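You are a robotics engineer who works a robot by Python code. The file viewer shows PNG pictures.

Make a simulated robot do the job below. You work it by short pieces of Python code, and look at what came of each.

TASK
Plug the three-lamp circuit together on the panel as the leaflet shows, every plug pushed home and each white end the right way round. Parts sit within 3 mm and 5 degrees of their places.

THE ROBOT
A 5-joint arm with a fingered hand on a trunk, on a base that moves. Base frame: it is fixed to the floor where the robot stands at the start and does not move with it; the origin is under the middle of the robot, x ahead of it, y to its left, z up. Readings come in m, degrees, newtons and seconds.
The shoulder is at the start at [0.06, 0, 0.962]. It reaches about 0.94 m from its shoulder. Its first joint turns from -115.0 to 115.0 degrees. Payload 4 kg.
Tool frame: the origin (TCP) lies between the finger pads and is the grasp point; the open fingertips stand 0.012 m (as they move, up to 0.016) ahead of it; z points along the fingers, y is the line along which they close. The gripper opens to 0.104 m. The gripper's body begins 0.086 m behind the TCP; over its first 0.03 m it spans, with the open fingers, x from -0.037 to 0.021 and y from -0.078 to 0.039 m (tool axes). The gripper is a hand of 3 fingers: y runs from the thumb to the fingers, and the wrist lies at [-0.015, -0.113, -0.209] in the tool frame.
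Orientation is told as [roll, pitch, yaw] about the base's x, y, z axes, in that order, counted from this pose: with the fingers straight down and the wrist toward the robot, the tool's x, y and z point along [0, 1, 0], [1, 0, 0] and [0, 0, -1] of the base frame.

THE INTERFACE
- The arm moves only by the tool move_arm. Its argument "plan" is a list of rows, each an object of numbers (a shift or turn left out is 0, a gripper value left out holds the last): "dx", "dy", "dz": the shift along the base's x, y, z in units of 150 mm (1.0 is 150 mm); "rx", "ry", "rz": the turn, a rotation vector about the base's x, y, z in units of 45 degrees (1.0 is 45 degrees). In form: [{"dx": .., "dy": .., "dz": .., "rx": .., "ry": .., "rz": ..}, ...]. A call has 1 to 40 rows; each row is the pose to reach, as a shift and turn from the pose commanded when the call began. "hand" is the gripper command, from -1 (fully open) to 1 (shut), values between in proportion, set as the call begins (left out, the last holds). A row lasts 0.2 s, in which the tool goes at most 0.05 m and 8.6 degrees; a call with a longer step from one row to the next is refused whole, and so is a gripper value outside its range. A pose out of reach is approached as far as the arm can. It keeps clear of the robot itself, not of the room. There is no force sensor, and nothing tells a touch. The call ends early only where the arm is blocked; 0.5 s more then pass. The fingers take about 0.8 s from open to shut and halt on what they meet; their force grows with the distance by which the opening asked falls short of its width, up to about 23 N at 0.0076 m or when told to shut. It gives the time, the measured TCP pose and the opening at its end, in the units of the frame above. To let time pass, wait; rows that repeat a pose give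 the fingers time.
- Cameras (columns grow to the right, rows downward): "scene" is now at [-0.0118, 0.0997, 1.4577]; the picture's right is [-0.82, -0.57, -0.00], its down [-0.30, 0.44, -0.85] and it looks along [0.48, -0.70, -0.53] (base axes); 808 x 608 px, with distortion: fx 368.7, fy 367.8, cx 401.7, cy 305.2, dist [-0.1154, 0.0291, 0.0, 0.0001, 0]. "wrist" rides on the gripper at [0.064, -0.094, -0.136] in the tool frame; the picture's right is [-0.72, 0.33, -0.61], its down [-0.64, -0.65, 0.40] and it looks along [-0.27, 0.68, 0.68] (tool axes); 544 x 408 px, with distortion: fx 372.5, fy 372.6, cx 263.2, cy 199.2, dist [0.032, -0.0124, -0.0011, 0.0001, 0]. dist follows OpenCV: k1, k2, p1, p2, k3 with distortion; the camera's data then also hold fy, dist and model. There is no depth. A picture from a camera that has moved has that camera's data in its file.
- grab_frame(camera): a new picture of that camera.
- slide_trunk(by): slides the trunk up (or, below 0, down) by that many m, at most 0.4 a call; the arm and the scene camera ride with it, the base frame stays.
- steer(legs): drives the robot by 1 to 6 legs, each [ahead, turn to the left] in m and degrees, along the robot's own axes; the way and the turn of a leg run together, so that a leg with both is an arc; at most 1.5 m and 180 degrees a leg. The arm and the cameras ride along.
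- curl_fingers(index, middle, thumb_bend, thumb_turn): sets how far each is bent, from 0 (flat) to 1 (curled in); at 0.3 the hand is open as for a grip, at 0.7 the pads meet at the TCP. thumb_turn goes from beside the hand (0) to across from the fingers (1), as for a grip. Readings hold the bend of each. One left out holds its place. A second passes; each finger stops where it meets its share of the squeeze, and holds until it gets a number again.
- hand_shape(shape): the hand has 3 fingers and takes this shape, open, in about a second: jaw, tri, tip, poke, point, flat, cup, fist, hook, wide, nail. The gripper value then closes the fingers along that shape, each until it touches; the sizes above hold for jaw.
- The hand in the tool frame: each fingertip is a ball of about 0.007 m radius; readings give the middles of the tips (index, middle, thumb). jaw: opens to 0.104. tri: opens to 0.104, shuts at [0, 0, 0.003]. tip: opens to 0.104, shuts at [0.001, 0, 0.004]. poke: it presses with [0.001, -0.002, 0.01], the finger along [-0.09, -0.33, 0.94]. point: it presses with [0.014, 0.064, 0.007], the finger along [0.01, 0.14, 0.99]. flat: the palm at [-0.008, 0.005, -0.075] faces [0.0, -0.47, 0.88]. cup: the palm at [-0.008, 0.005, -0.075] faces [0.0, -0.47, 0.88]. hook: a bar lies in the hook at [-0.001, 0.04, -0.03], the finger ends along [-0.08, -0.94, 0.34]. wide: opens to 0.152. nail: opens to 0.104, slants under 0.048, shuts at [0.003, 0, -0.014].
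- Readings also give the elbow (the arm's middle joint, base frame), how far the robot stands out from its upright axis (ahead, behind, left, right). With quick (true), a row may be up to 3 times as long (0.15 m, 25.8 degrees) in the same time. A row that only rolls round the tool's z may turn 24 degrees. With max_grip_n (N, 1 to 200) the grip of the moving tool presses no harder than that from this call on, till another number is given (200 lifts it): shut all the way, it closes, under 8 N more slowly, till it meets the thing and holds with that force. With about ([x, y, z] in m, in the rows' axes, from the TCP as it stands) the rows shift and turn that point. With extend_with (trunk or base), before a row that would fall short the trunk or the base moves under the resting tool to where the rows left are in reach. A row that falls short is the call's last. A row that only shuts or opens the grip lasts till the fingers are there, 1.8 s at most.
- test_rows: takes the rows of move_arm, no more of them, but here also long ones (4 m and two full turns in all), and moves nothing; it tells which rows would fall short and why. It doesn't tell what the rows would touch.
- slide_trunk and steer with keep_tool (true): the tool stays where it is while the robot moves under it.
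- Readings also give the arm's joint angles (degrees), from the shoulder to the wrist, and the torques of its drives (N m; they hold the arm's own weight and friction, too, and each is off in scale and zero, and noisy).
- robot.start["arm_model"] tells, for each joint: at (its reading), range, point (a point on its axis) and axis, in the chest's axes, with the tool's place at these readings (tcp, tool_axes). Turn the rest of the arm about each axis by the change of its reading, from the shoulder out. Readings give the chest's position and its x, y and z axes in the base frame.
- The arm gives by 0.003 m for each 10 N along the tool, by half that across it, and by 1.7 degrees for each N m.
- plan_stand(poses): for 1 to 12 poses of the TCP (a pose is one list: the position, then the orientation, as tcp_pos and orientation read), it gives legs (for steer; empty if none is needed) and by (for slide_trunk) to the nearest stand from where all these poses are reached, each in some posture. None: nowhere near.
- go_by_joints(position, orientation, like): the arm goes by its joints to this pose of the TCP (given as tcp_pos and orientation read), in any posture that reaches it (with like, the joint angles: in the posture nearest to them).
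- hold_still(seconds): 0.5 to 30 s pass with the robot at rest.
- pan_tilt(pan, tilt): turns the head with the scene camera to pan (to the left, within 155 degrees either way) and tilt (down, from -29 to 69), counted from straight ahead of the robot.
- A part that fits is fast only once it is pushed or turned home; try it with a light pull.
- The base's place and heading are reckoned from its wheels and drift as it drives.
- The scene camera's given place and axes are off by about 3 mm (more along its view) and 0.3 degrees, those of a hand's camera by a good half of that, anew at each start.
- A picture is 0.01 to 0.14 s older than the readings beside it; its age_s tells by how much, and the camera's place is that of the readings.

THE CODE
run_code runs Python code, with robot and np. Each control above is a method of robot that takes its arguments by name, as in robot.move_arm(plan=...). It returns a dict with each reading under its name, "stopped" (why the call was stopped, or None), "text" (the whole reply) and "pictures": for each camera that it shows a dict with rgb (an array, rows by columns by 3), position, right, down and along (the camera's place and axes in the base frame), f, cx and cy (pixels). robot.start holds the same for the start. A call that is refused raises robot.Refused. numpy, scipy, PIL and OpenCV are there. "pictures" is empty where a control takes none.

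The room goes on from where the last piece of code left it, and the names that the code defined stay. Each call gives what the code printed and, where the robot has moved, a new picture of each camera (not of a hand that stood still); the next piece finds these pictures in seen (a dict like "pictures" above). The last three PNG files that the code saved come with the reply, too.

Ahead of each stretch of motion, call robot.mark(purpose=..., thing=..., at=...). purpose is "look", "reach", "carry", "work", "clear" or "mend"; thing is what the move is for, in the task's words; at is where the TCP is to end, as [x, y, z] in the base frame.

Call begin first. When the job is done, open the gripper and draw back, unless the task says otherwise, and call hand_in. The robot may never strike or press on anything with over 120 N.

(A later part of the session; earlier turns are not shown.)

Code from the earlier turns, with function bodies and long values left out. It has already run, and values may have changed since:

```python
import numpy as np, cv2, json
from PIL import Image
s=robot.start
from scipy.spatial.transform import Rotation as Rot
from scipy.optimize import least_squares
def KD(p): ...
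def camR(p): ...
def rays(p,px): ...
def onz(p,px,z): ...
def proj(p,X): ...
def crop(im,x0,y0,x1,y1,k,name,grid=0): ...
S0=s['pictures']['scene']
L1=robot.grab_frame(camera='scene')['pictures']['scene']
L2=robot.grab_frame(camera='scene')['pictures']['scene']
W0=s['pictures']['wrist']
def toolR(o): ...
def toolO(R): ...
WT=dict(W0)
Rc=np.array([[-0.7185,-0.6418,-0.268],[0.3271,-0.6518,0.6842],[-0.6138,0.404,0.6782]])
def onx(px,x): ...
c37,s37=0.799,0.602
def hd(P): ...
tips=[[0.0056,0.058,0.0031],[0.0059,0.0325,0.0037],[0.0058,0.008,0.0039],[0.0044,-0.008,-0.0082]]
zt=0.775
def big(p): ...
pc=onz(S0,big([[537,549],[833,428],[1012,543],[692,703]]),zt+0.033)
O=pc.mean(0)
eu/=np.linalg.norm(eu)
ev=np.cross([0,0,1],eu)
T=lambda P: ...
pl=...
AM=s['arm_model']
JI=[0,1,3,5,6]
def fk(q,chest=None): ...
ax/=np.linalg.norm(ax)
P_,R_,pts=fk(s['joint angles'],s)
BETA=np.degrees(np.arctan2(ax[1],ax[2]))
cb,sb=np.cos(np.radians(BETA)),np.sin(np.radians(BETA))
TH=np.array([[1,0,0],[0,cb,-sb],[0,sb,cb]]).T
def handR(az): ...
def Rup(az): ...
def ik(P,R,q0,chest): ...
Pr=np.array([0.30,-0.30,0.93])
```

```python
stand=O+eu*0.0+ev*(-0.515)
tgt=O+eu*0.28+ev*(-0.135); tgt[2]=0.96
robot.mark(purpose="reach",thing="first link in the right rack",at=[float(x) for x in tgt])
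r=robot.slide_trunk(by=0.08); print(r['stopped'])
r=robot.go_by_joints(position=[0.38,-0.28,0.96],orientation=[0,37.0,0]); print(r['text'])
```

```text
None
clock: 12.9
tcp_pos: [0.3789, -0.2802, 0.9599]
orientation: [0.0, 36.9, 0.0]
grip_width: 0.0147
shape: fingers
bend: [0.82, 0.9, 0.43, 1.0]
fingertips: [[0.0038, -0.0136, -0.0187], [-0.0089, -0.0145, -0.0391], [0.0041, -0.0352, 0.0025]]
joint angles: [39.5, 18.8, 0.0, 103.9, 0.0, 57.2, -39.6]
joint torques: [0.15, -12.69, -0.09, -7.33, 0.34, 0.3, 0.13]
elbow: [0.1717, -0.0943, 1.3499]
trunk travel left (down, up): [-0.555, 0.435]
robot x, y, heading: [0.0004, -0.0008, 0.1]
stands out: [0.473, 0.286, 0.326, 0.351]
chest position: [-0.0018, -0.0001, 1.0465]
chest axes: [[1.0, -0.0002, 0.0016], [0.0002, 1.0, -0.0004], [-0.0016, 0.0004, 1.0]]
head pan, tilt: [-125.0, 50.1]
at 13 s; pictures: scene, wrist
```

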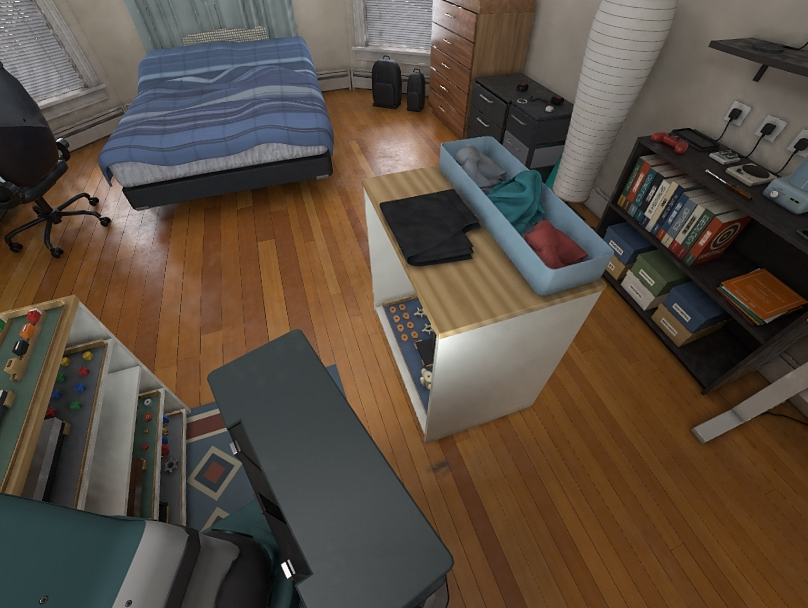

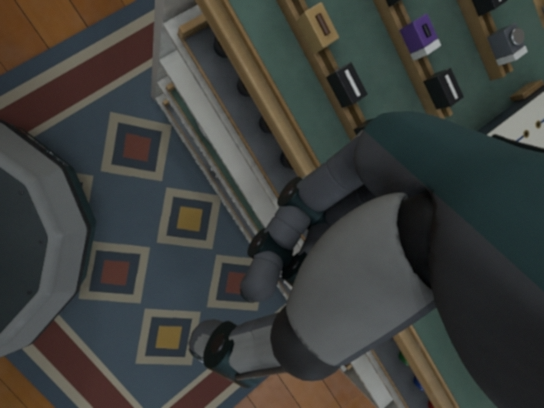

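```python
def tri(obs):
    A=np.zeros((3,3));b=np.zeros(3)
    for p,px in obs:
        d=rays(p,[px])[0]; d/=np.linalg.norm(d); M=np.eye(3)-np.outer(d,d); A+=M; b+=M@p['position']
    X=np.linalg.solve(A,b); return X,[np.round(proj(p,X)[0]-px,1) for p,px in obs]
W1=seen['wrist']
crop(W1['rgb'],270,0,544,160,5,'a.png',20)
for a,b in (([440,810],[320,23]),([522,773],[350,82]),([535,664],[448,86]),([462,697],[423,35])):
    X,e=tri([(S0,big(a)),(W1,b)]); print(X,e,T(X[None]))
```

```text
[ 0.565  -0.2406  0.8428] [array([0.3, 0.1]), array([ 0.2, -0.9])] [[-0.3291 -0.1375]]
[ 0.5514 -0.2915  0.8405] [array([0.1, 0. ]), array([ 0. , -0.3])] [[-0.2765 -0.137 ]]
[ 0.613  -0.3611  0.8487] [array([0., 0.]), array([ 0. , -0.1])] [[-0.2259 -0.0589]]
[ 0.6288 -0.3136  0.8456] [array([0.4, 0.2]), array([ 0.7, -1.3])] [[-0.276  -0.0565]]
at 13 s; pictures: a.png
```

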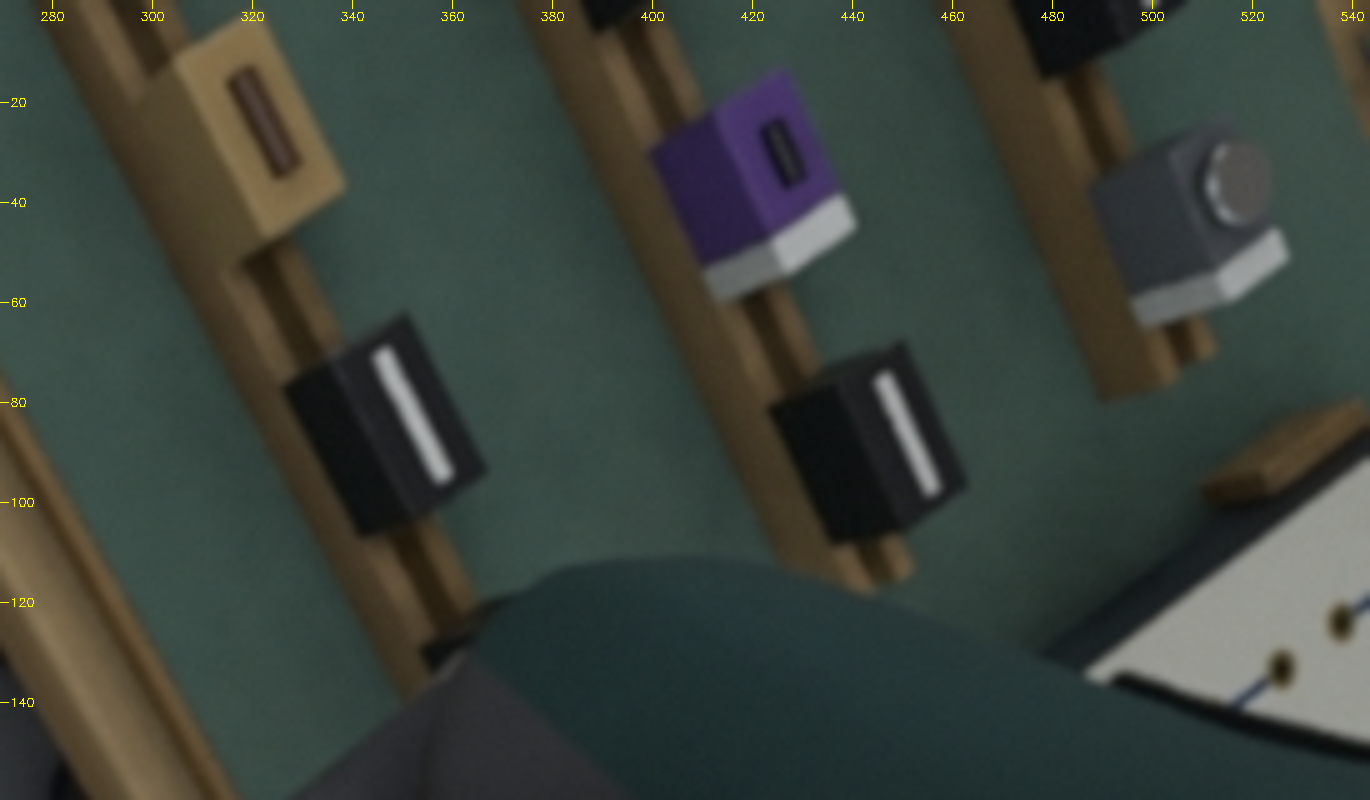

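```python
zt=0.797
pc=onz(S0,big([[537,549],[833,428],[1012,543],[692,703]]),zt+0.033)
O=pc.mean(0); eu=(pc[1]-pc[0]+pc[2]-pc[3]); eu/=np.linalg.norm(eu); ev=np.cross([0,0,1],eu)
print(O,np.degrees(np.arctan2(eu[1],eu[0]))); print(T(pc))
print('edge',T(onz(S0,[[231,456]],zt)),T(onz(W1,[[225,0],[270,103],[397,338],[438,405]],zt)), T(onz(W1,[[225,0],[270,103],[397,338],[438,405]],zt-0.02)))
u0,v0=T(np.array([[0,0,0.]]))[0]; hd0=-np.degrees(np.arctan2(eu[1],eu[0]))+0.1
print(u0,v0,hd0)
crop(W1['rgb'],100,0,544,408,2.5,'a.png',20)
print(T(onz(S0,big(pl),0.843)))
```

```text
[ 0.588  -0.5711  0.83  ] -105.59212746470372
[[-0.1368  0.1104]
 [ 0.1384  0.1103]
 [ 0.1388 -0.1103]
 [-0.1404 -0.1104]]
edge [[-0.4632 -0.1728]] [[-0.3721 -0.1528]
 [-0.2795 -0.1647]
 [-0.0009 -0.1761]
 [ 0.1001 -0.1755]] [[-0.3773 -0.1445]
 [-0.2791 -0.1571]
 [ 0.0165 -0.1692]
 [ 0.1236 -0.1686]]
-0.3920349191469716 -0.7198720646149417 105.69212746470372
[[-0.3126  0.0662]
 [-0.2594  0.0642]
 [-0.2039  0.0651]
 [-0.3656 -0.0253]
 [-0.3122 -0.0257]
 [-0.2585 -0.0255]
 [-0.2065 -0.0255]
 [-0.3669 -0.1124]
 [-0.3125 -0.1105]
 [-0.2605 -0.1128]
 [-0.2083 -0.1146]
 [ 0.1959  0.0587]
 [ 0.2514  0.0612]
 [ 0.3068  0.0617]
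 [ 0.1956 -0.0283]
 [ 0.2487 -0.0303]
 [ 0.3564 -0.0292]
 [ 0.1969 -0.118 ]
 [ 0.2487 -0.1176]
 [ 0.3034 -0.1171]
 [ 0.3588 -0.1166]]
at 13 s; pictures: a.png
```

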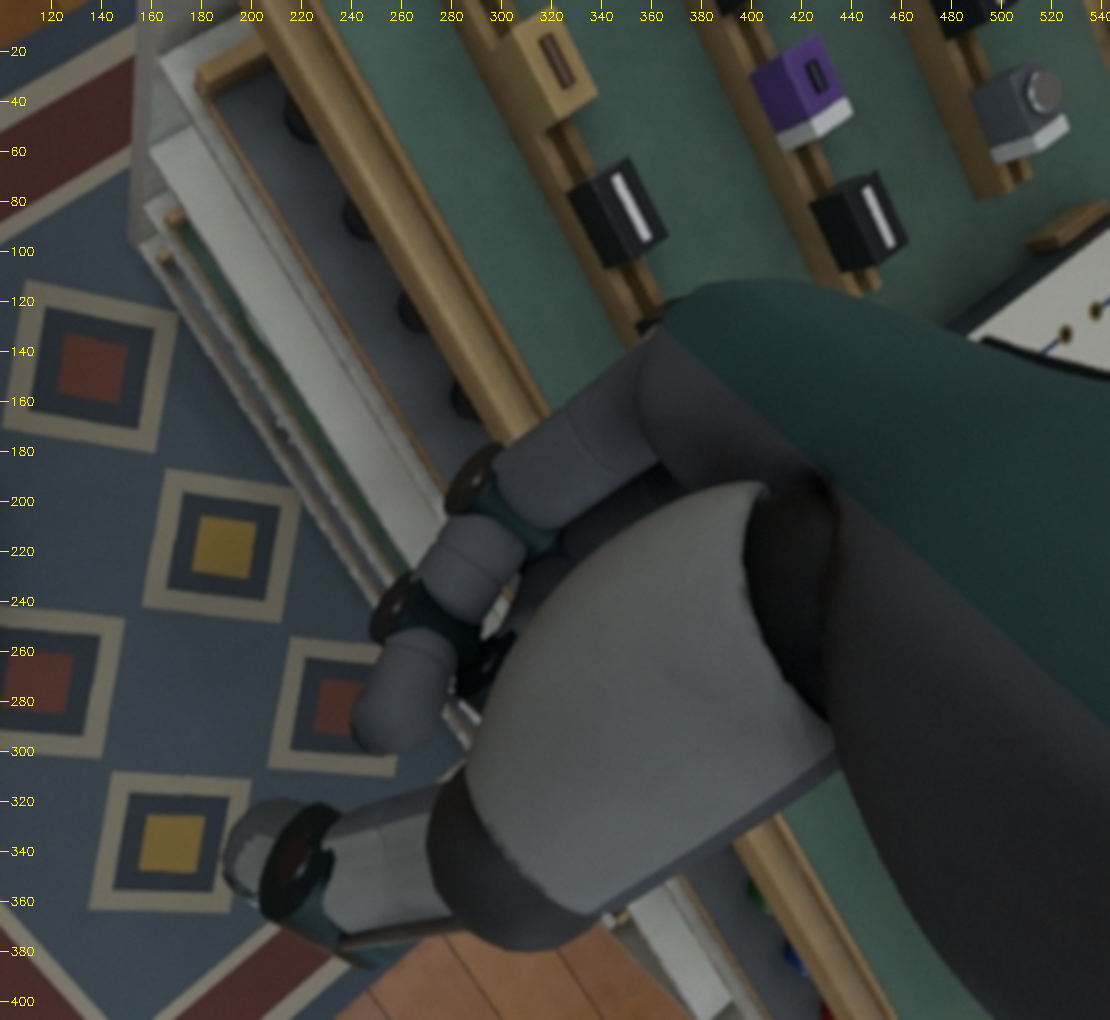

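```python
du,dv=0.0-u0,-0.505-v0
h1=12.0; a=np.radians(h1)
sR=np.linalg.solve([[np.cos(a),1-np.sin(a)],[np.sin(a),np.cos(a)]],[du,dv]); print(sR)
legs=[[0,h1-hd0],[float(sR[0]),0],[float(sR[1]*np.radians(90-h1)),90-h1]]
print(legs)
robot.pan_tilt(pan=-12,tilt=50)
r=robot.steer(legs=legs); print(r['text'])
```

```text
[0.2693 0.1624]
[[0, np.float64(-93.69212746470372)], [0.26925074230210233, 0], [0.22114073760372588, 78.0]]
clock: 24.4
tcp_pos: [0.4091, -0.8012, 0.9629]
orientation: [0.0, 37.0, -12.6]
grip_width: 0.0147
shape: fingers
bend: [0.82, 0.9, 0.43, 1.0]
fingertips: [[0.0038, -0.0136, -0.0187], [-0.0089, -0.0145, -0.0391], [0.0041, -0.0352, 0.0025]]
joint angles: [39.7, 18.6, 0.0, 103.7, 0.0, 57.7, -39.6]
joint torques: [0.93, -13.18, -0.32, -6.29, 0.38, 0.21, 0.1]
elbow: [0.2408, -0.5677, 1.3518]
trunk travel left (down, up): [-0.555, 0.435]
robot x, y, heading: [0.1011, -0.4452, -12.6]
stands out: [0.474, 0.286, 0.326, 0.352]
chest position: [0.098, -0.4432, 1.0458]
chest axes: [[0.9758, -0.2189, -0.0003], [0.2189, 0.9758, 0.0], [0.0003, 0.0, 1.0]]
head pan, tilt: [-11.9, 50.1]
at 24 s; pictures: scene, wrist
```

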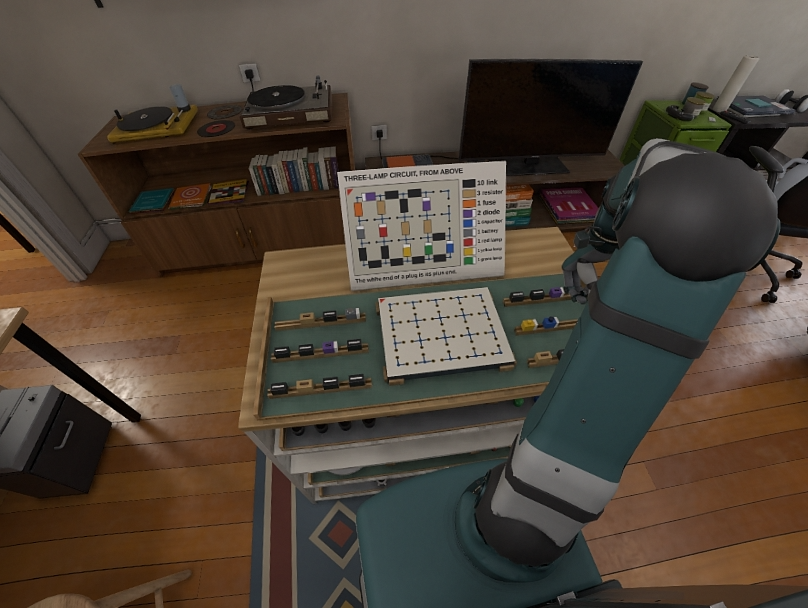

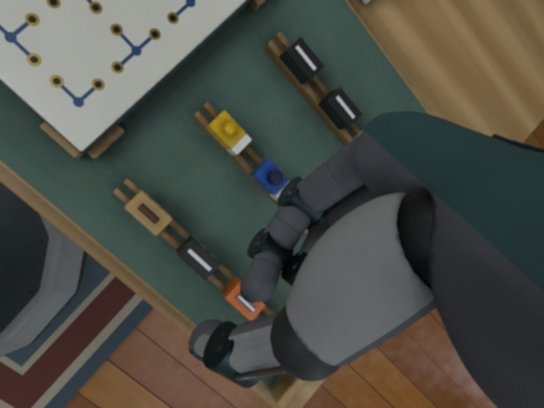

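```python
RD=r; S2=seen['scene']; W2=seen['wrist']
crop(S2['rgb'],330,155,515,295,7,'a.png')
crop(S2['rgb'],255,270,595,430,4.5,'b.png',20)
crop(W2['rgb'],0,0,380,330,3.6,'c.png',20)
print({k:v for k,v in S2.items() if k!='rgb'},{k:v for k,v in W2.items() if k!='rgb'})
```

```text
{'position': array([ 0.1471, -0.2938,  1.5116]), 'right': array([-0.4157, -0.9095,  0.0001]), 'down': array([-0.6974,  0.3187, -0.6419]), 'along': array([ 0.5837, -0.2669, -0.7668]), 'f': 368.7, 'cx': 401.7, 'cy': 305.2, 'fy': 367.8, 'dist': array([-0.1154,  0.0291,  0.    ,  0.0001,  0.    ]), 'model': 'radial', 'age_s': 0.022} {'position': array([ 0.4288, -0.7409,  1.1269]), 'right': array([ 0.457 , -0.8395,  0.2941]), 'down': array([-0.8863, -0.4578,  0.0703]), 'along': array([ 0.0757, -0.2928, -0.9532]), 'f': 372.5, 'cx': 263.2, 'cy': 199.2, 'fy': 372.6, 'dist': array([ 0.032 , -0.0124, -0.0011,  0.0001,  0.    ]), 'model': 'radial', 'age_s': 0.026}
at 24 s; pictures: a.png, b.png, c.png
```

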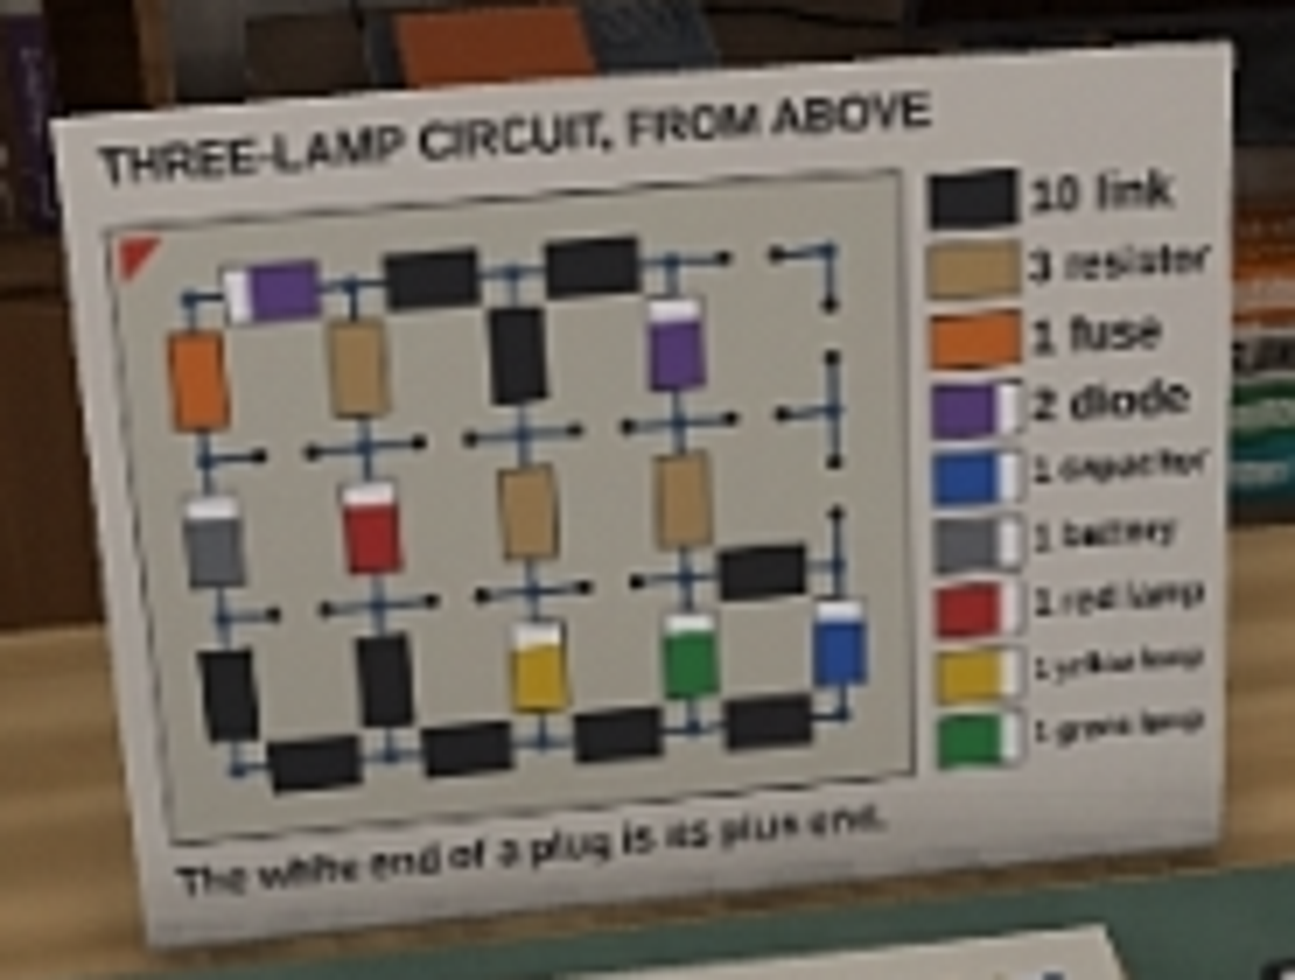

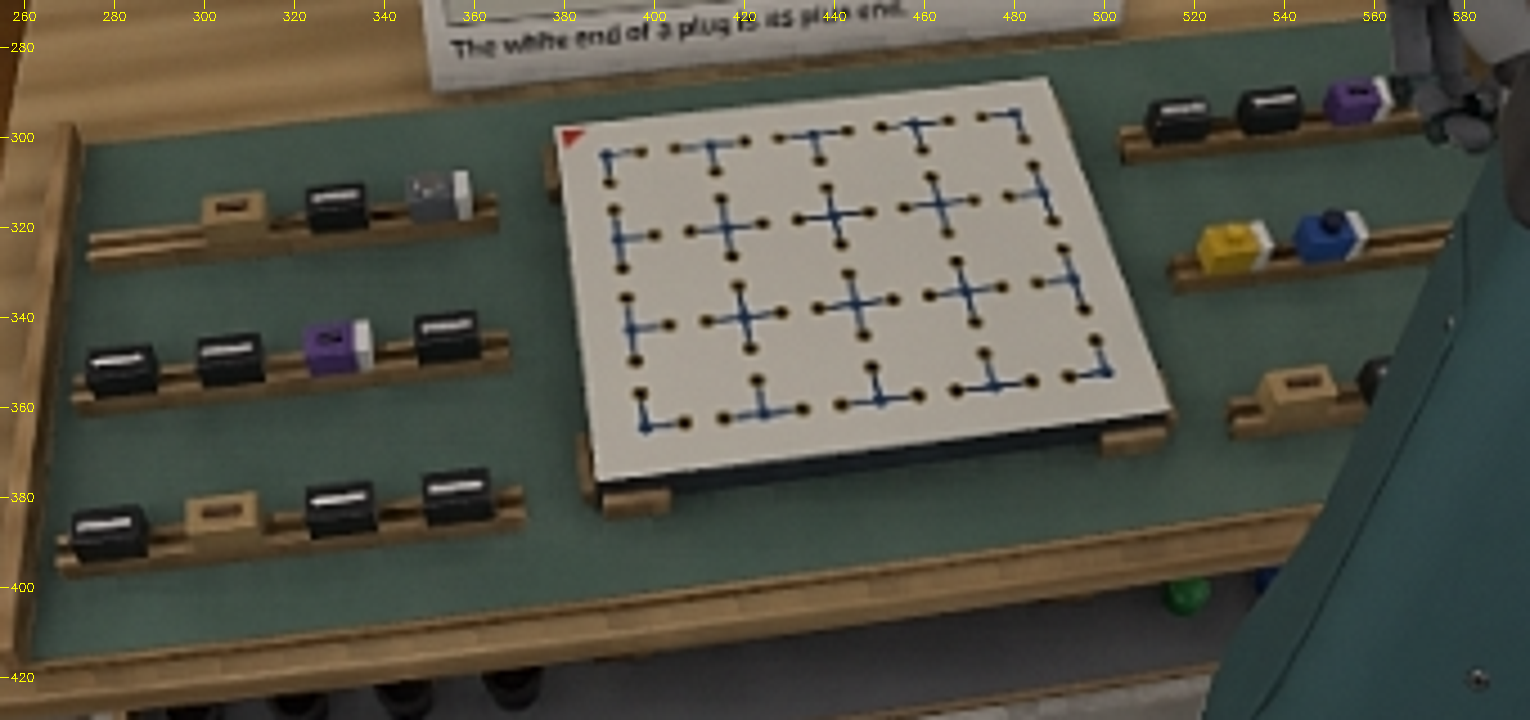

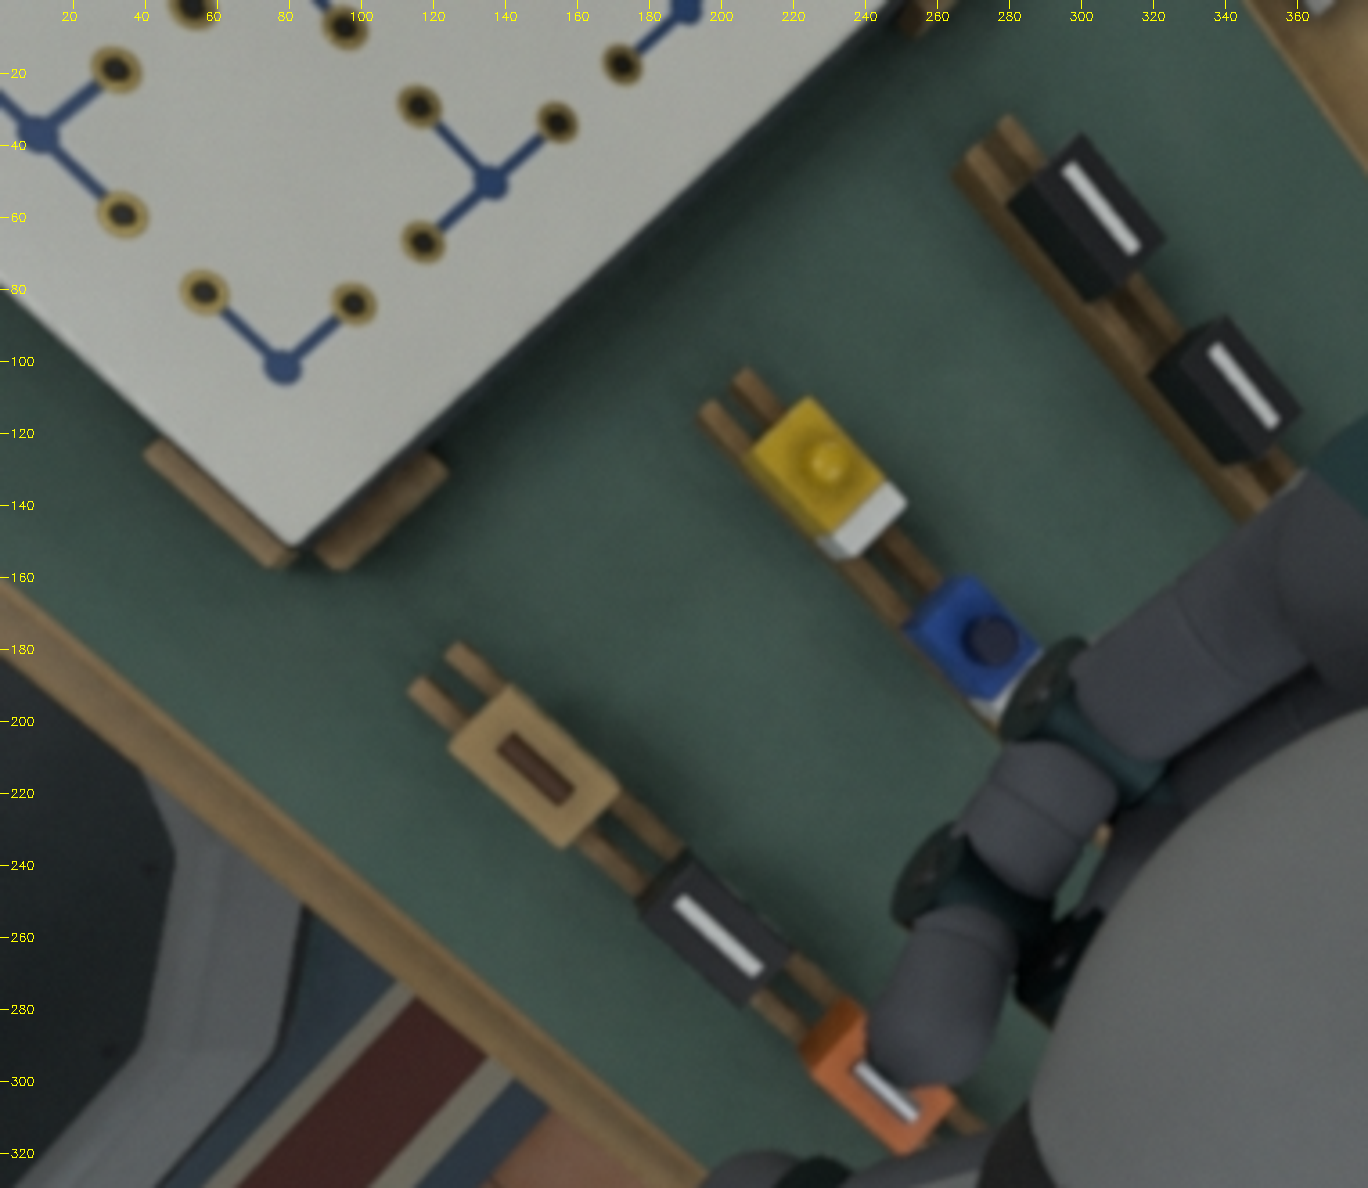

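```python
from scipy.ndimage import map_coordinates, gaussian_filter
PITCH=0.057; SP=0.0095
def slotc(kind,r_,c):
    if kind=='H': return np.array([(c+0.5-2)*PITCH,(1.5-r_)*PITCH,0])
    return np.array([(c-2)*PITCH,(1.0-r_)*PITCH,0])
SLOTS=[('H',r_,c) for r_ in range(4) for c in range(4)]+[('V',r_,c) for r_ in range(3) for c in range(5)]
def socks(sl,sp=SP):
    e=np.array([1,0,0.]) if sl[0]=='H' else np.array([0,1.,0])
    return [slotc(*sl)-sp*e,slotc(*sl)+sp*e]
SOCK=np.array([x for sl in SLOTS for x in socks(sl)])
NODES=np.array([[(c-2)*PITCH,(1.5-r_)*PITCH,0] for r_ in range(4) for c in range(5)])
def Rz(a): return Rot.from_euler('z',a,degrees=True).as_matrix()
def blob(im,c,rad,it=4):
    # centroid of the socket in the blue channel (ring and hole both dark; blue lines are light there)
    g=im[...,2].astype(float)+0.0; c=np.array(c,float)
    for _ in range(it):
        x0,y0=int(round(c[0])),int(round(c[1])); n=int(rad+2)
        if x0-n<0 or y0-n<0 or x0+n>=g.shape[1] or y0+n>=g.shape[0]: return None
        yy,xx=np.mgrid[y0-n:y0+n+1,x0-n:x0+n+1]; a=g[y0-n:y0+n+1,x0-n:x0+n+1]
        m=np.clip(rad+.5-np.hypot(xx-c[0],yy-c[1]),0,1)
        lo=a[m>0].min(); hi=np.percentile(a,85); w=np.clip((lo+0.45*(hi-lo))-a,0,None)*m
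        if w.sum()<=0: return None
        c=np.array([(w*xx).sum(),(w*yy).sum()])/w.sum()
    return c
cs=np.array([[555,127],[1045,77],[1171,408],[596,481]])/4.5+[255-.39,270-.39]
pc=onz(S2,cs,0.83); O=pc.mean(0); eu=(pc[1]-pc[0]+pc[2]-pc[3]); yaw=np.degrees(np.arctan2(eu[1],eu[0])); print(O,yaw,np.linalg.norm(eu)/2)
def fitpanel(p,x0,rad,idx=None,free=(0,1,2,3),pts=None):
    x=np.array(x0,float); P=SOCK if pts is None else pts
    for it in range(3):
        pr=proj(p,P@Rz(x[3]).T+x[:3]); ob=[blob(p['rgb'],c,rad) for c in pr]
        ok=[i for i,o in enumerate(ob) if o is not None and (idx is None or i in idx) and np.linalg.norm(o-pr[i])<rad*(1.2 if it==0 else .5)]
        U=np.array([ob[i] for i in ok])
        def f(y):
            z=x.copy(); z[list(free)]=y; return (proj(p,P[ok]@Rz(z[3]).T+z[:3])-U).ravel()
        o=least_squares(f,x[list(free)],loss='soft_l1',f_scale=0.3,x_scale=np.array([.001,.001,.001,.3])[list(free)]); x[list(free)]=o.x
    return x,ok,U,o.fun.reshape(-1,2)
xs,ok,U,e=fitpanel(S2,[*O,yaw],2.5); print(xs,len(ok),e.std(0))
# pin spacing check
for sp in (0.009,0.0095,0.010):
    P=np.array([x for sl in SLOTS for x in socks(sl,sp)]); print(sp,fitpanel(S2,xs,2.5,pts=P)[3].std(0))
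x0s,ok0,U0,e0=fitpanel(S0,[0.588,-0.5711,0.83,-105.6],2.0); print(x0s,len(ok0),e0.std(0))
pr=proj(W2,SOCK@Rz(xs[3]).T+xs[:3]); print(pr[(pr>0).all(1)])
```

```text
[ 0.567  -0.5881  0.83  ] -106.73268942432703 0.2774614493122606
[   0.5693   -0.5898    0.8269 -106.9494] 62 [0.1154 0.1177]
0.009 [0.2263 0.196 ]
0.0095 [0.1154 0.1177]
0.01 [0.1527 0.1353]
[   0.5918   -0.5745    0.8271 -106.1859] 62 [0.169  0.1538]
[[115.6835  21.667 ]
 [ 31.9011  51.7125]
 [ 54.945   73.775 ]
 [154.5631  26.5693]
 [172.8651  10.2782]
 [ 30.0651  10.7316]
 [ 97.1259  77.3166]
 [116.721   60.0687]]
at 24 s; pictures: none, as the robot has not moved
```

```python
xw0=xs.copy()
a_=onz(W2,[[56.5,81]],xs[2])[0]-onz(W2,[[54.945,73.775]],xs[2])[0]; xw0[:3]+=a_
xw,ok,U,e=fitpanel(W2,xw0,5); print(xw,len(ok),e.std(0))
def P2B(x,P): return np.array(P)@Rz(x[3]).T+x[:3]
def B2P(x,P): return (np.array(P)-x[:3])@Rz(x[3])
# generic box edge fitter. pose = centre of top face (3), rotation matrix; dims L,W,H
def boxedges(L,Wd,H):
    c=lambda i,j,k:np.array([i*L/2,j*Wd/2,-k*H]); E=[]
    for j in(-1,1):
        for k in(0,1): E.append((c(-1,j,k),c(1,j,k),np.array([0,j,0]),np.array([0,0,1-2*k])))
    for i in(-1,1):
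        for k in(0,1): E.append((c(i,-1,k),c(i,1,k),np.array([i,0,0]),np.array([0,0,1-2*k])))
        for j in(-1,1): E.append((c(i,j,0),c(i,j,1),np.array([i,0,0]),np.array([0,j,0])))
    return E
def drawbox(a,p,c,R,dims,x0,y0,k,col=(0,255,0)):
    for A,B,n1,n2 in boxedges(*dims):
        v=R.T@(p['position']-c)-A
        if v@n1>0 or v@n2>0:
            q=(proj(p,np.array([A,B])@R.T+c)-[x0,y0]+.5)*k
            cv2.line(a,tuple((q[0]*16).astype(int)),tuple((q[1]*16).astype(int)),col,1,cv2.LINE_AA,4)
def edgeobs(p,c,R,dims,rng,mask=None,skip=(),thr=4.0,n=12):
    im=gaussian_filter(p['rgb'].astype(float),(0.6,0.6,0)); obs=[]
    ss=np.arange(-rng,rng+.01,0.25)
    for ei,(A,B,n1,n2) in enumerate(boxedges(*dims)):
        if ei in skip: continue
        v=R.T@(p['position']-c)-A; vn=v/np.linalg.norm(v); f1,f2=vn@n1,vn@n2
        if f1<=0 and f2<=0: continue
        ts=np.linspace(.12,.88,n); X=(A+np.outer(ts,B-A))@R.T+c; q=proj(p,X)
        d=q[-1]-q[0]; ln=np.linalg.norm(d)
        if ln<4: continue
        d/=ln; nn=np.array([-d[1],d[0]])
        # drop edges of faces seen so flat that their two edges run together
        thin=False
        for f_,na,nb in((f1,n1,n2),(f2,n2,n1)):
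            ext=abs(np.array([dims[0],dims[1],dims[2]])@np.abs(nb))
            wpx=abs((proj(p,X[n//2]-R@nb*ext)[0]-q[n//2])@nn)
            if f_>0 and wpx<3.0: thin=True
        if thin: continue
        for t_,qq in zip(ts,q):
            pts=qq+np.outer(ss,nn)
            if pts.min()<2 or pts[:,0].max()>im.shape[1]-3 or pts[:,1].max()>im.shape[0]-3: continue
            if mask is not None and mask[int(round(qq[1])),int(round(qq[0]))]: continue
            g=0
            for o_ in(-1,0,1):
                pp=pts+d*o_
                g=g+np.array([map_coordinates(im[...,ch],(pp+nn*.5).T[::-1],order=1)-map_coordinates(im[...,ch],(pp-nn*.5).T[::-1],order=1) for ch in range(3)])/3
            g=np.linalg.norm(g,axis=0); gw=g*np.exp(-.5*(ss/(rng*.9))**2)
            pk=[i for i in range(1,len(ss)-1) if g[i]>=g[i-1] and g[i]>=g[i+1] and g[i]>thr]
            if not pk: continue
            i=max(pk,key=lambda i:gw[i]); lo=max(i-4,0); hi=min(i+5,len(ss)); w=np.clip(g[lo:hi]-.75*g[i],0,None)
            obs.append((ei,t_,qq+nn*(w@ss[lo:hi])/w.sum(),nn,g[i]))
    return obs
def edgeres(p,c,R,dims,obs):
    E=boxedges(*dims); X=np.array([E[o[0]][0]+o[1]*(E[o[0]][1]-E[o[0]][0]) for o in obs])@R.T+c
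    return ((proj(p,X)-np.array([o[2] for o in obs]))*np.array([o[3] for o in obs])).sum(1)
DIM=(0.032,0.018,0.024)
tops={'res':[148,213.5],'link':[199.5,259.5],'l2':[305.5,58],'l3':[345.5,107],'yel':[230,133]}
a=crop(W2['rgb'],100,20,380,300,5,None)
for k,px in tops.items():
    c=onz(W2,[px],xw[2]+0.014)[0]; print(k,B2P(xw,c)); drawbox(a,W2,c,Rz(xw[3]),DIM,100,20,5)
Image.fromarray(a).save('a.png')
```

```text
[   0.5658   -0.5915    0.8232 -106.9158] 9 [0.0348 0.0449]
res [ 0.2045 -0.1098  0.014 ]
link [ 0.2576 -0.1093  0.014 ]
l2 [0.2047 0.0666 0.014 ]
l3 [0.2577 0.0671 0.014 ]
yel [ 0.2047 -0.0222  0.014 ]
at 24 s; pictures: a.png
```

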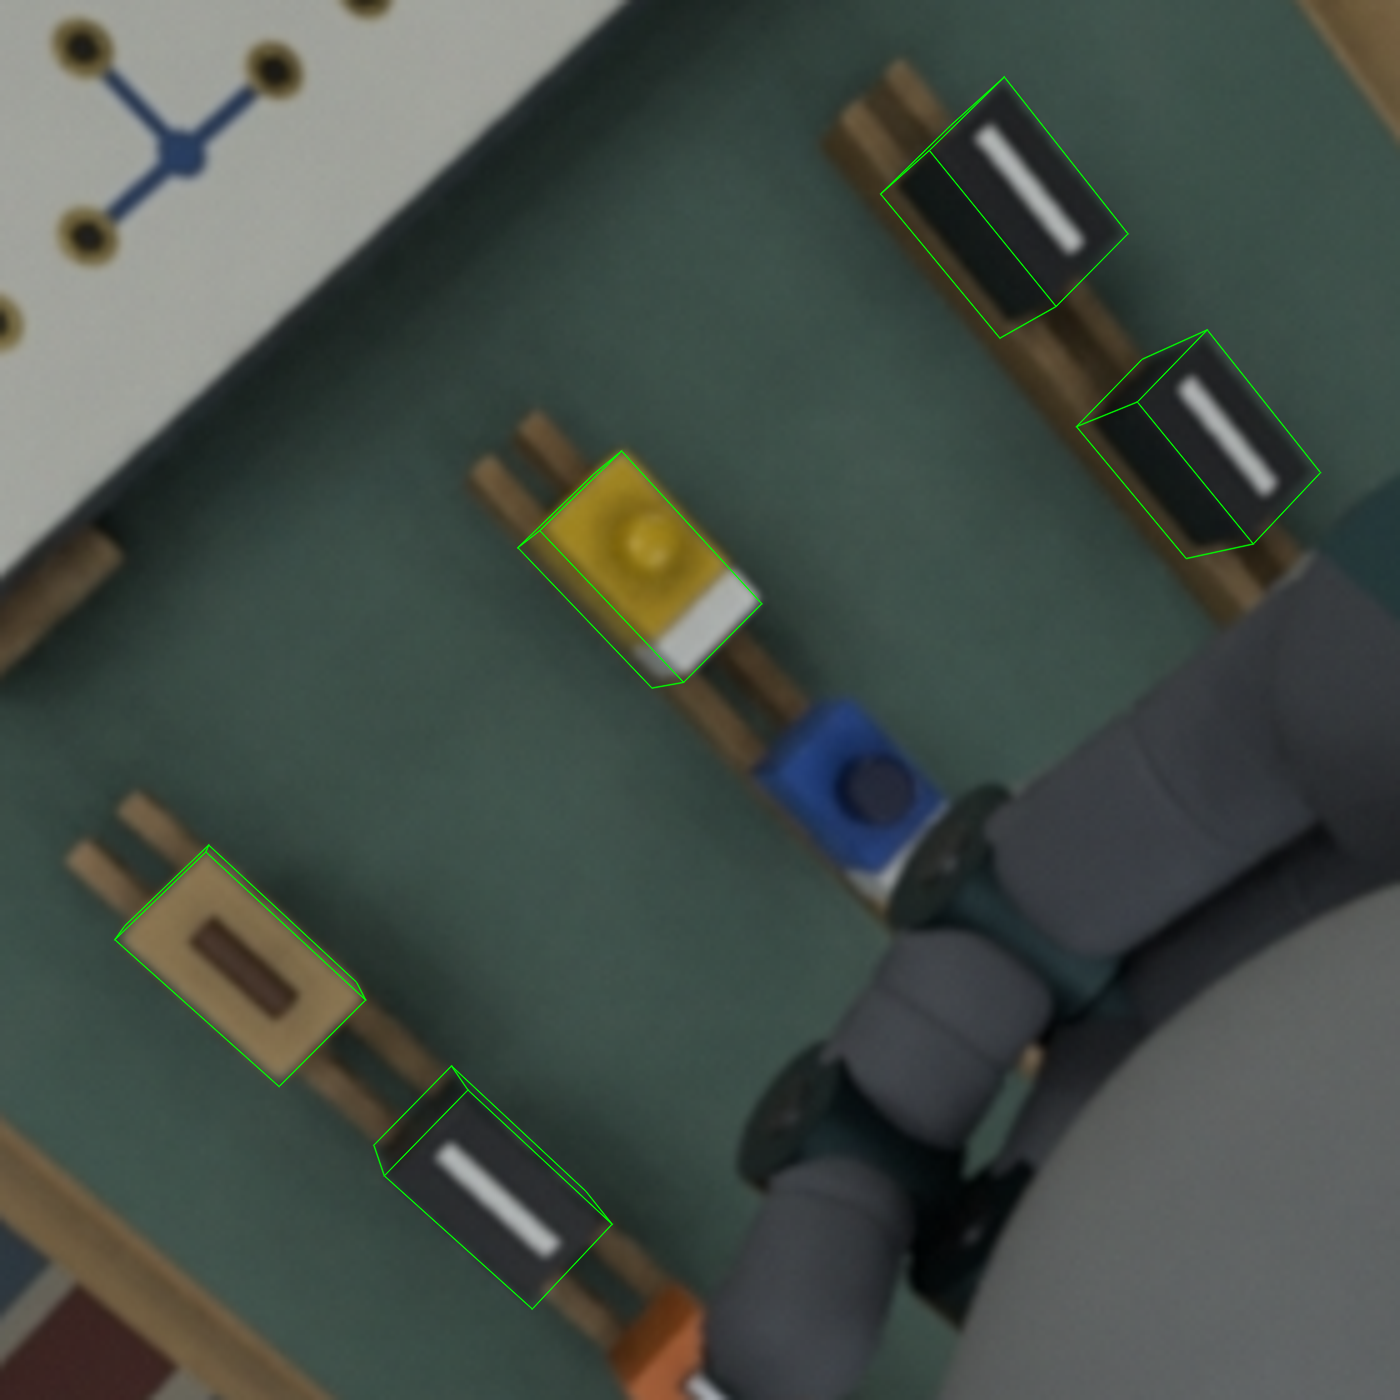

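```python
def reg(p,x):
    # the same picture, with its camera told in the panel's frame
    q=dict(p); R=Rz(x[3]).T@camR(p); q['position']=B2P(x,p['position']); q['right'],q['down'],q['along']=R.T; return q
W2p=reg(W2,xw); S2p=reg(S2,xs); S0p=reg(S0,x0s)
names=['res','link','l2','l3','yel']
x=np.r_[0.032,0.018,0.021,0.014,np.array([onz(W2p,[tops[k]],0.014)[0][:2] for k in names]).ravel()]
for it in range(3):
    ob=[[edgeobs(p,np.r_[x[4+2*i:6+2*i],x[3]],np.eye(3),x[:3],2.0 if p is W2p else 1.5,thr=2.5) for p in (W2p,S2p)] for i in range(5)]
    def f(x):
        o=[]
        for i in range(5):
            for j,p in enumerate((W2p,S2p)):
                if ob[i][j] and not(j==1 and names[i]=='link'): o.append(edgeres(p,np.r_[x[4+2*i:6+2*i],x[3]],np.eye(3),x[:3],ob[i][j]))
        return np.concatenate(o)
    o=least_squares(f,x,loss='cauchy',f_scale=.3,x_scale=.001); x=o.x; print(x*1000,len(o.fun),np.median(abs(o.fun)))
a=crop(S2['rgb'],490,280,580,380,12,None)
for i in range(5): drawbox(a,S2p,np.r_[x[4+2*i:6+2*i],x[3]],np.eye(3),x[:3],490,280,12)
Image.fromarray(a).save('a.png')
# W1: left rack, free yaw and height
W1c=[[320,23],[350,82],[448,86],[423,35]]
y=np.r_[0.021,0.843,-105.6,onz(W1,W1c,0.843)[:,:2].ravel()]
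for it in range(3):
    ob=[edgeobs(W1,np.r_[y[3+2*i:5+2*i],y[1]],Rz(y[2]),(0.032,0.018,y[0]),3.0,thr=2.5) for i in range(4)]
    o=least_squares(lambda y:np.concatenate([edgeres(W1,np.r_[y[3+2*i:5+2*i],y[1]],Rz(y[2]),(0.032,0.018,y[0]),ob[i]) for i in range(4)]),y,loss='cauchy',f_scale=.3,x_scale=[.001,.001,1]+[.001]*8); y=o.x; print(y,np.median(abs(o.fun)))
a=crop(W1['rgb'],270,0,544,160,5,None)
for i in range(4): drawbox(a,W1,np.r_[y[3+2*i:5+2*i],y[1]],Rz(y[2]),(0.032,0.018,y[0]),270,0,5)
Image.fromarray(a).save('b.png')
```

```text
[  31.3464   17.4363   18.9551    8.2434  205.2297 -110.1946  258.6915 -110.0021  204.981    69.4955  258.5815   69.6067  205.3177  -20.5057] 681 0.20847672532879538
[  31.6163   17.513    18.2605    7.3244  205.1535 -110.2151  258.8127 -110.2667  204.9655   70.0165  258.7066   70.0199  205.3577  -20.2755] 647 0.1703898815674366
[  31.7042   17.5859   18.1311    7.1403  205.1813 -110.2059  258.8587 -110.2619  204.9141   70.1107  258.6968   70.1128  205.3822  -20.2242] 547 0.14791463298783808
[   0.0265    0.8285 -106.2184    0.5746   -0.241     0.5585   -0.2963    0.6308   -0.3737    0.6441   -0.3213] 0.18240104170029392
[   0.0271    0.8279 -106.3263    0.5751   -0.2411    0.5588   -0.2964    0.6312   -0.3742    0.6463   -0.3222] 0.1890490539074854
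[   0.0272    0.8285 -106.3666    0.5748   -0.241     0.5585   -0.2963    0.6307   -0.3739    0.646    -0.322 ] 0.17604786834234634
at 24 s; pictures: a.png, b.png
```

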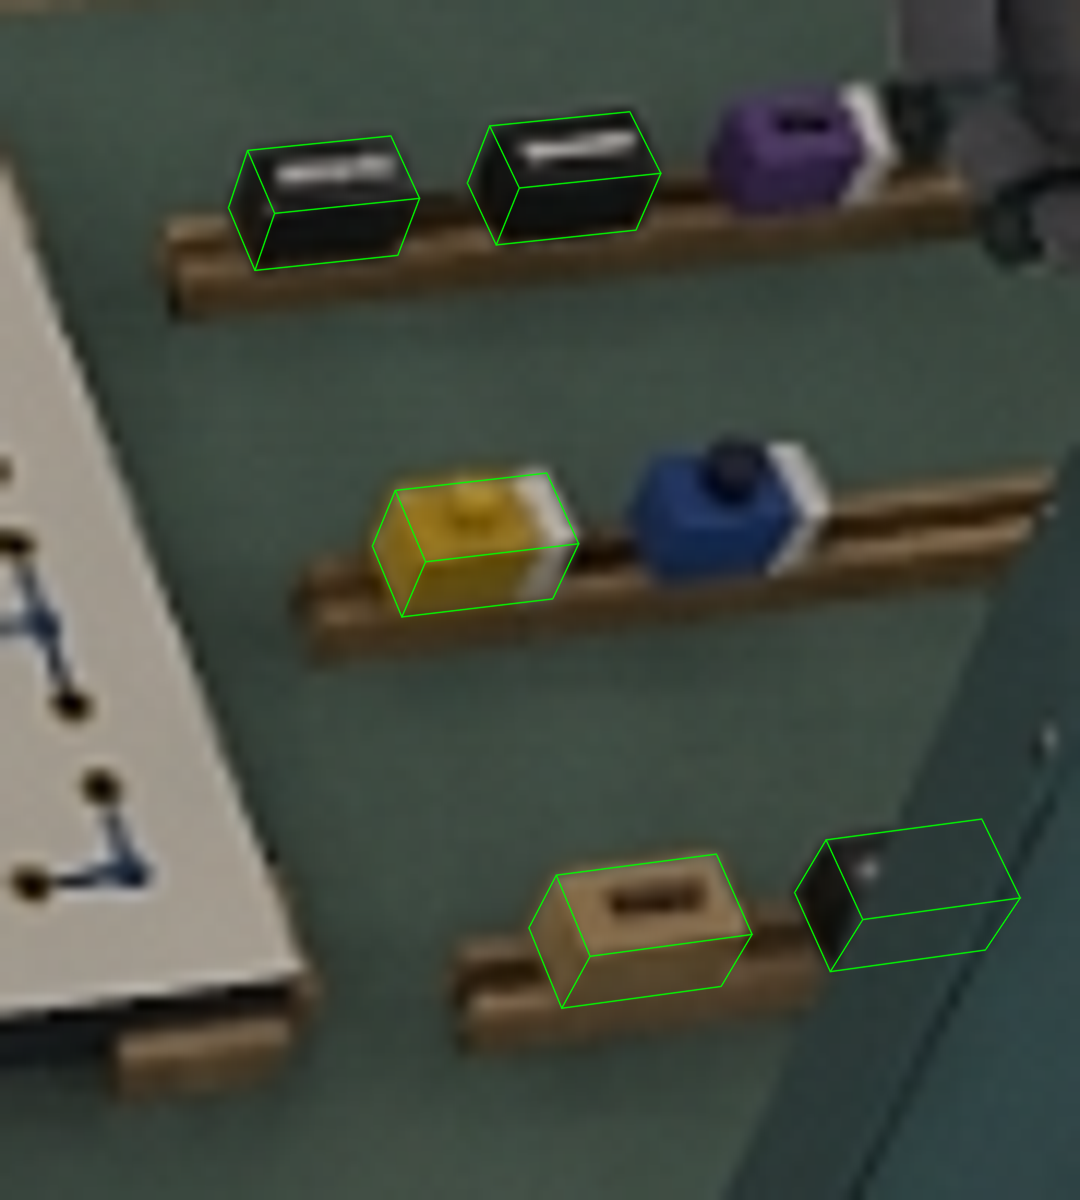

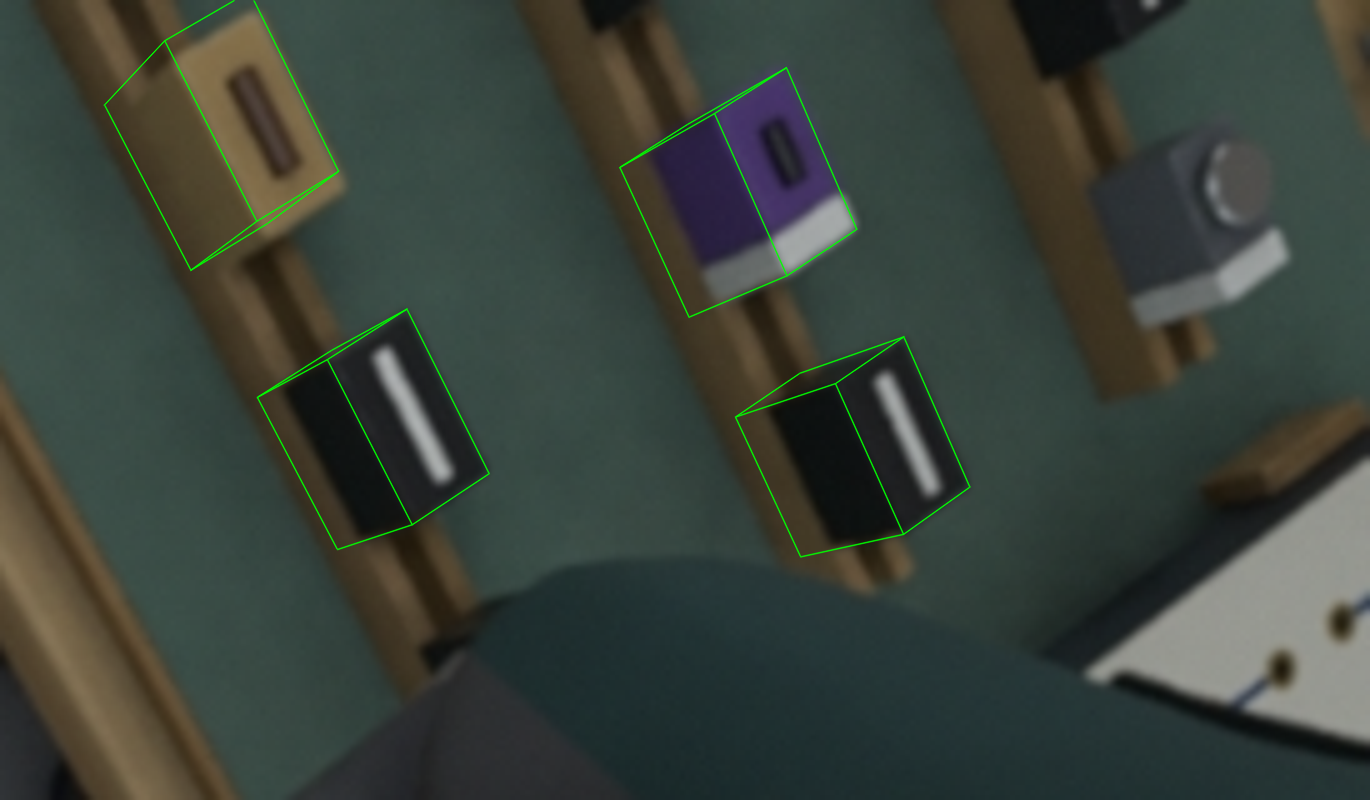

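```python
DIM=(0.032,0.018,0.018); ZTOP=0.007
PAN=xw.copy(); PAN[2]=0.8245
AZV=PAN[3]+90   # base azimuth of the panel's +v
CMD=dict(P=np.array([0.4100,-0.8013,0.9615]),az=-12.6)
LOG=[]
def wrap(a): return (a+180)%360-180
def RH(r): return toolR(r['orientation'])@TH
def rows_to(Ps,azs):
    out=[]
    for P,a in zip(Ps,azs):
        d=(np.array(P)-CMD['P'])/0.15
        out.append(dict(dx=float(d[0]),dy=float(d[1]),dz=float(d[2]),rz=float((a-CMD['az'])/45)))
    return out
def send(Ps,azs,**kw):
    global RD,WP,SP_
    r=robot.move_arm(plan=rows_to(Ps,azs),**kw)
    CMD['P']=np.array(Ps[-1],float); CMD['az']=float(azs[-1]); RD=r
    WP=r['pictures'].get('wrist'); SP_=r['pictures'].get('scene')
    LOG.append((CMD['P'].copy(),CMD['az'],{k:v for k,v in r.items() if k not in('pictures','text')}))
    if r['stopped']: print('STOPPED',r['stopped'])
    return r
def line(P,az,n,**kw):
    t=np.arange(1,n+1)/n; u=t*t*(3-2*t) if n>2 else t
    return send([CMD['P']+(np.array(P)-CMD['P'])*k for k in u],[CMD['az']+(az-CMD['az'])*k for k in u],**kw)
def brief(r=None):
    r=r or RD
    print('t',r['clock'],'err mm',((np.array(r['tcp_pos'])-CMD['P'])*1000).round(1),'ori',r['orientation'],'q',r['joint angles'],'bend',r['bend'])
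    print('  tips',(np.array(r['fingertips'])@TH*1000).round(1).tolist())
WH=dict(WT); WH['position']=TH.T@WT['position']; WH['right'],WH['down'],WH['along']=(TH.T@camR(WT)).T
def hcam(p): q=dict(WH); q['rgb']=p['rgb']; return q
def mk(purpose,thing,at): robot.mark(purpose=purpose,thing=thing,at=[round(float(x),4) for x in at])
c1=P2B(PAN,[0.2589,-0.1103,ZTOP])
az=AZV
tg=c1-handR(az)@np.array([0.0,-0.018,-0.017])+[0,0,0.035]
mk('reach','link for the bottom row, right',tg-[0,0,0.035])
r=robot.curl_fingers(index=0.775,middle=0.775,thumb_bend=0.38); 
r=line(tg,az,6,max_grip_n=10); brief(); print(r['pictures'].keys())
```

```text
t 27.9 err mm [-3.6  0.5  0.1] ori [0.1, 37.1, -17.0] q [41.7, 29.6, 0.0, 108.0, 0.0, 42.4, -37.3] bend [0.77, 0.77, 0.44, 0.98]
  tips [[5.3, -1.5, -9.1], [-9.2, 1.7, -11.5], [2.3, -42.1, -27.9]]
dict_keys([])
at 28 s; pictures: scene, wrist
```

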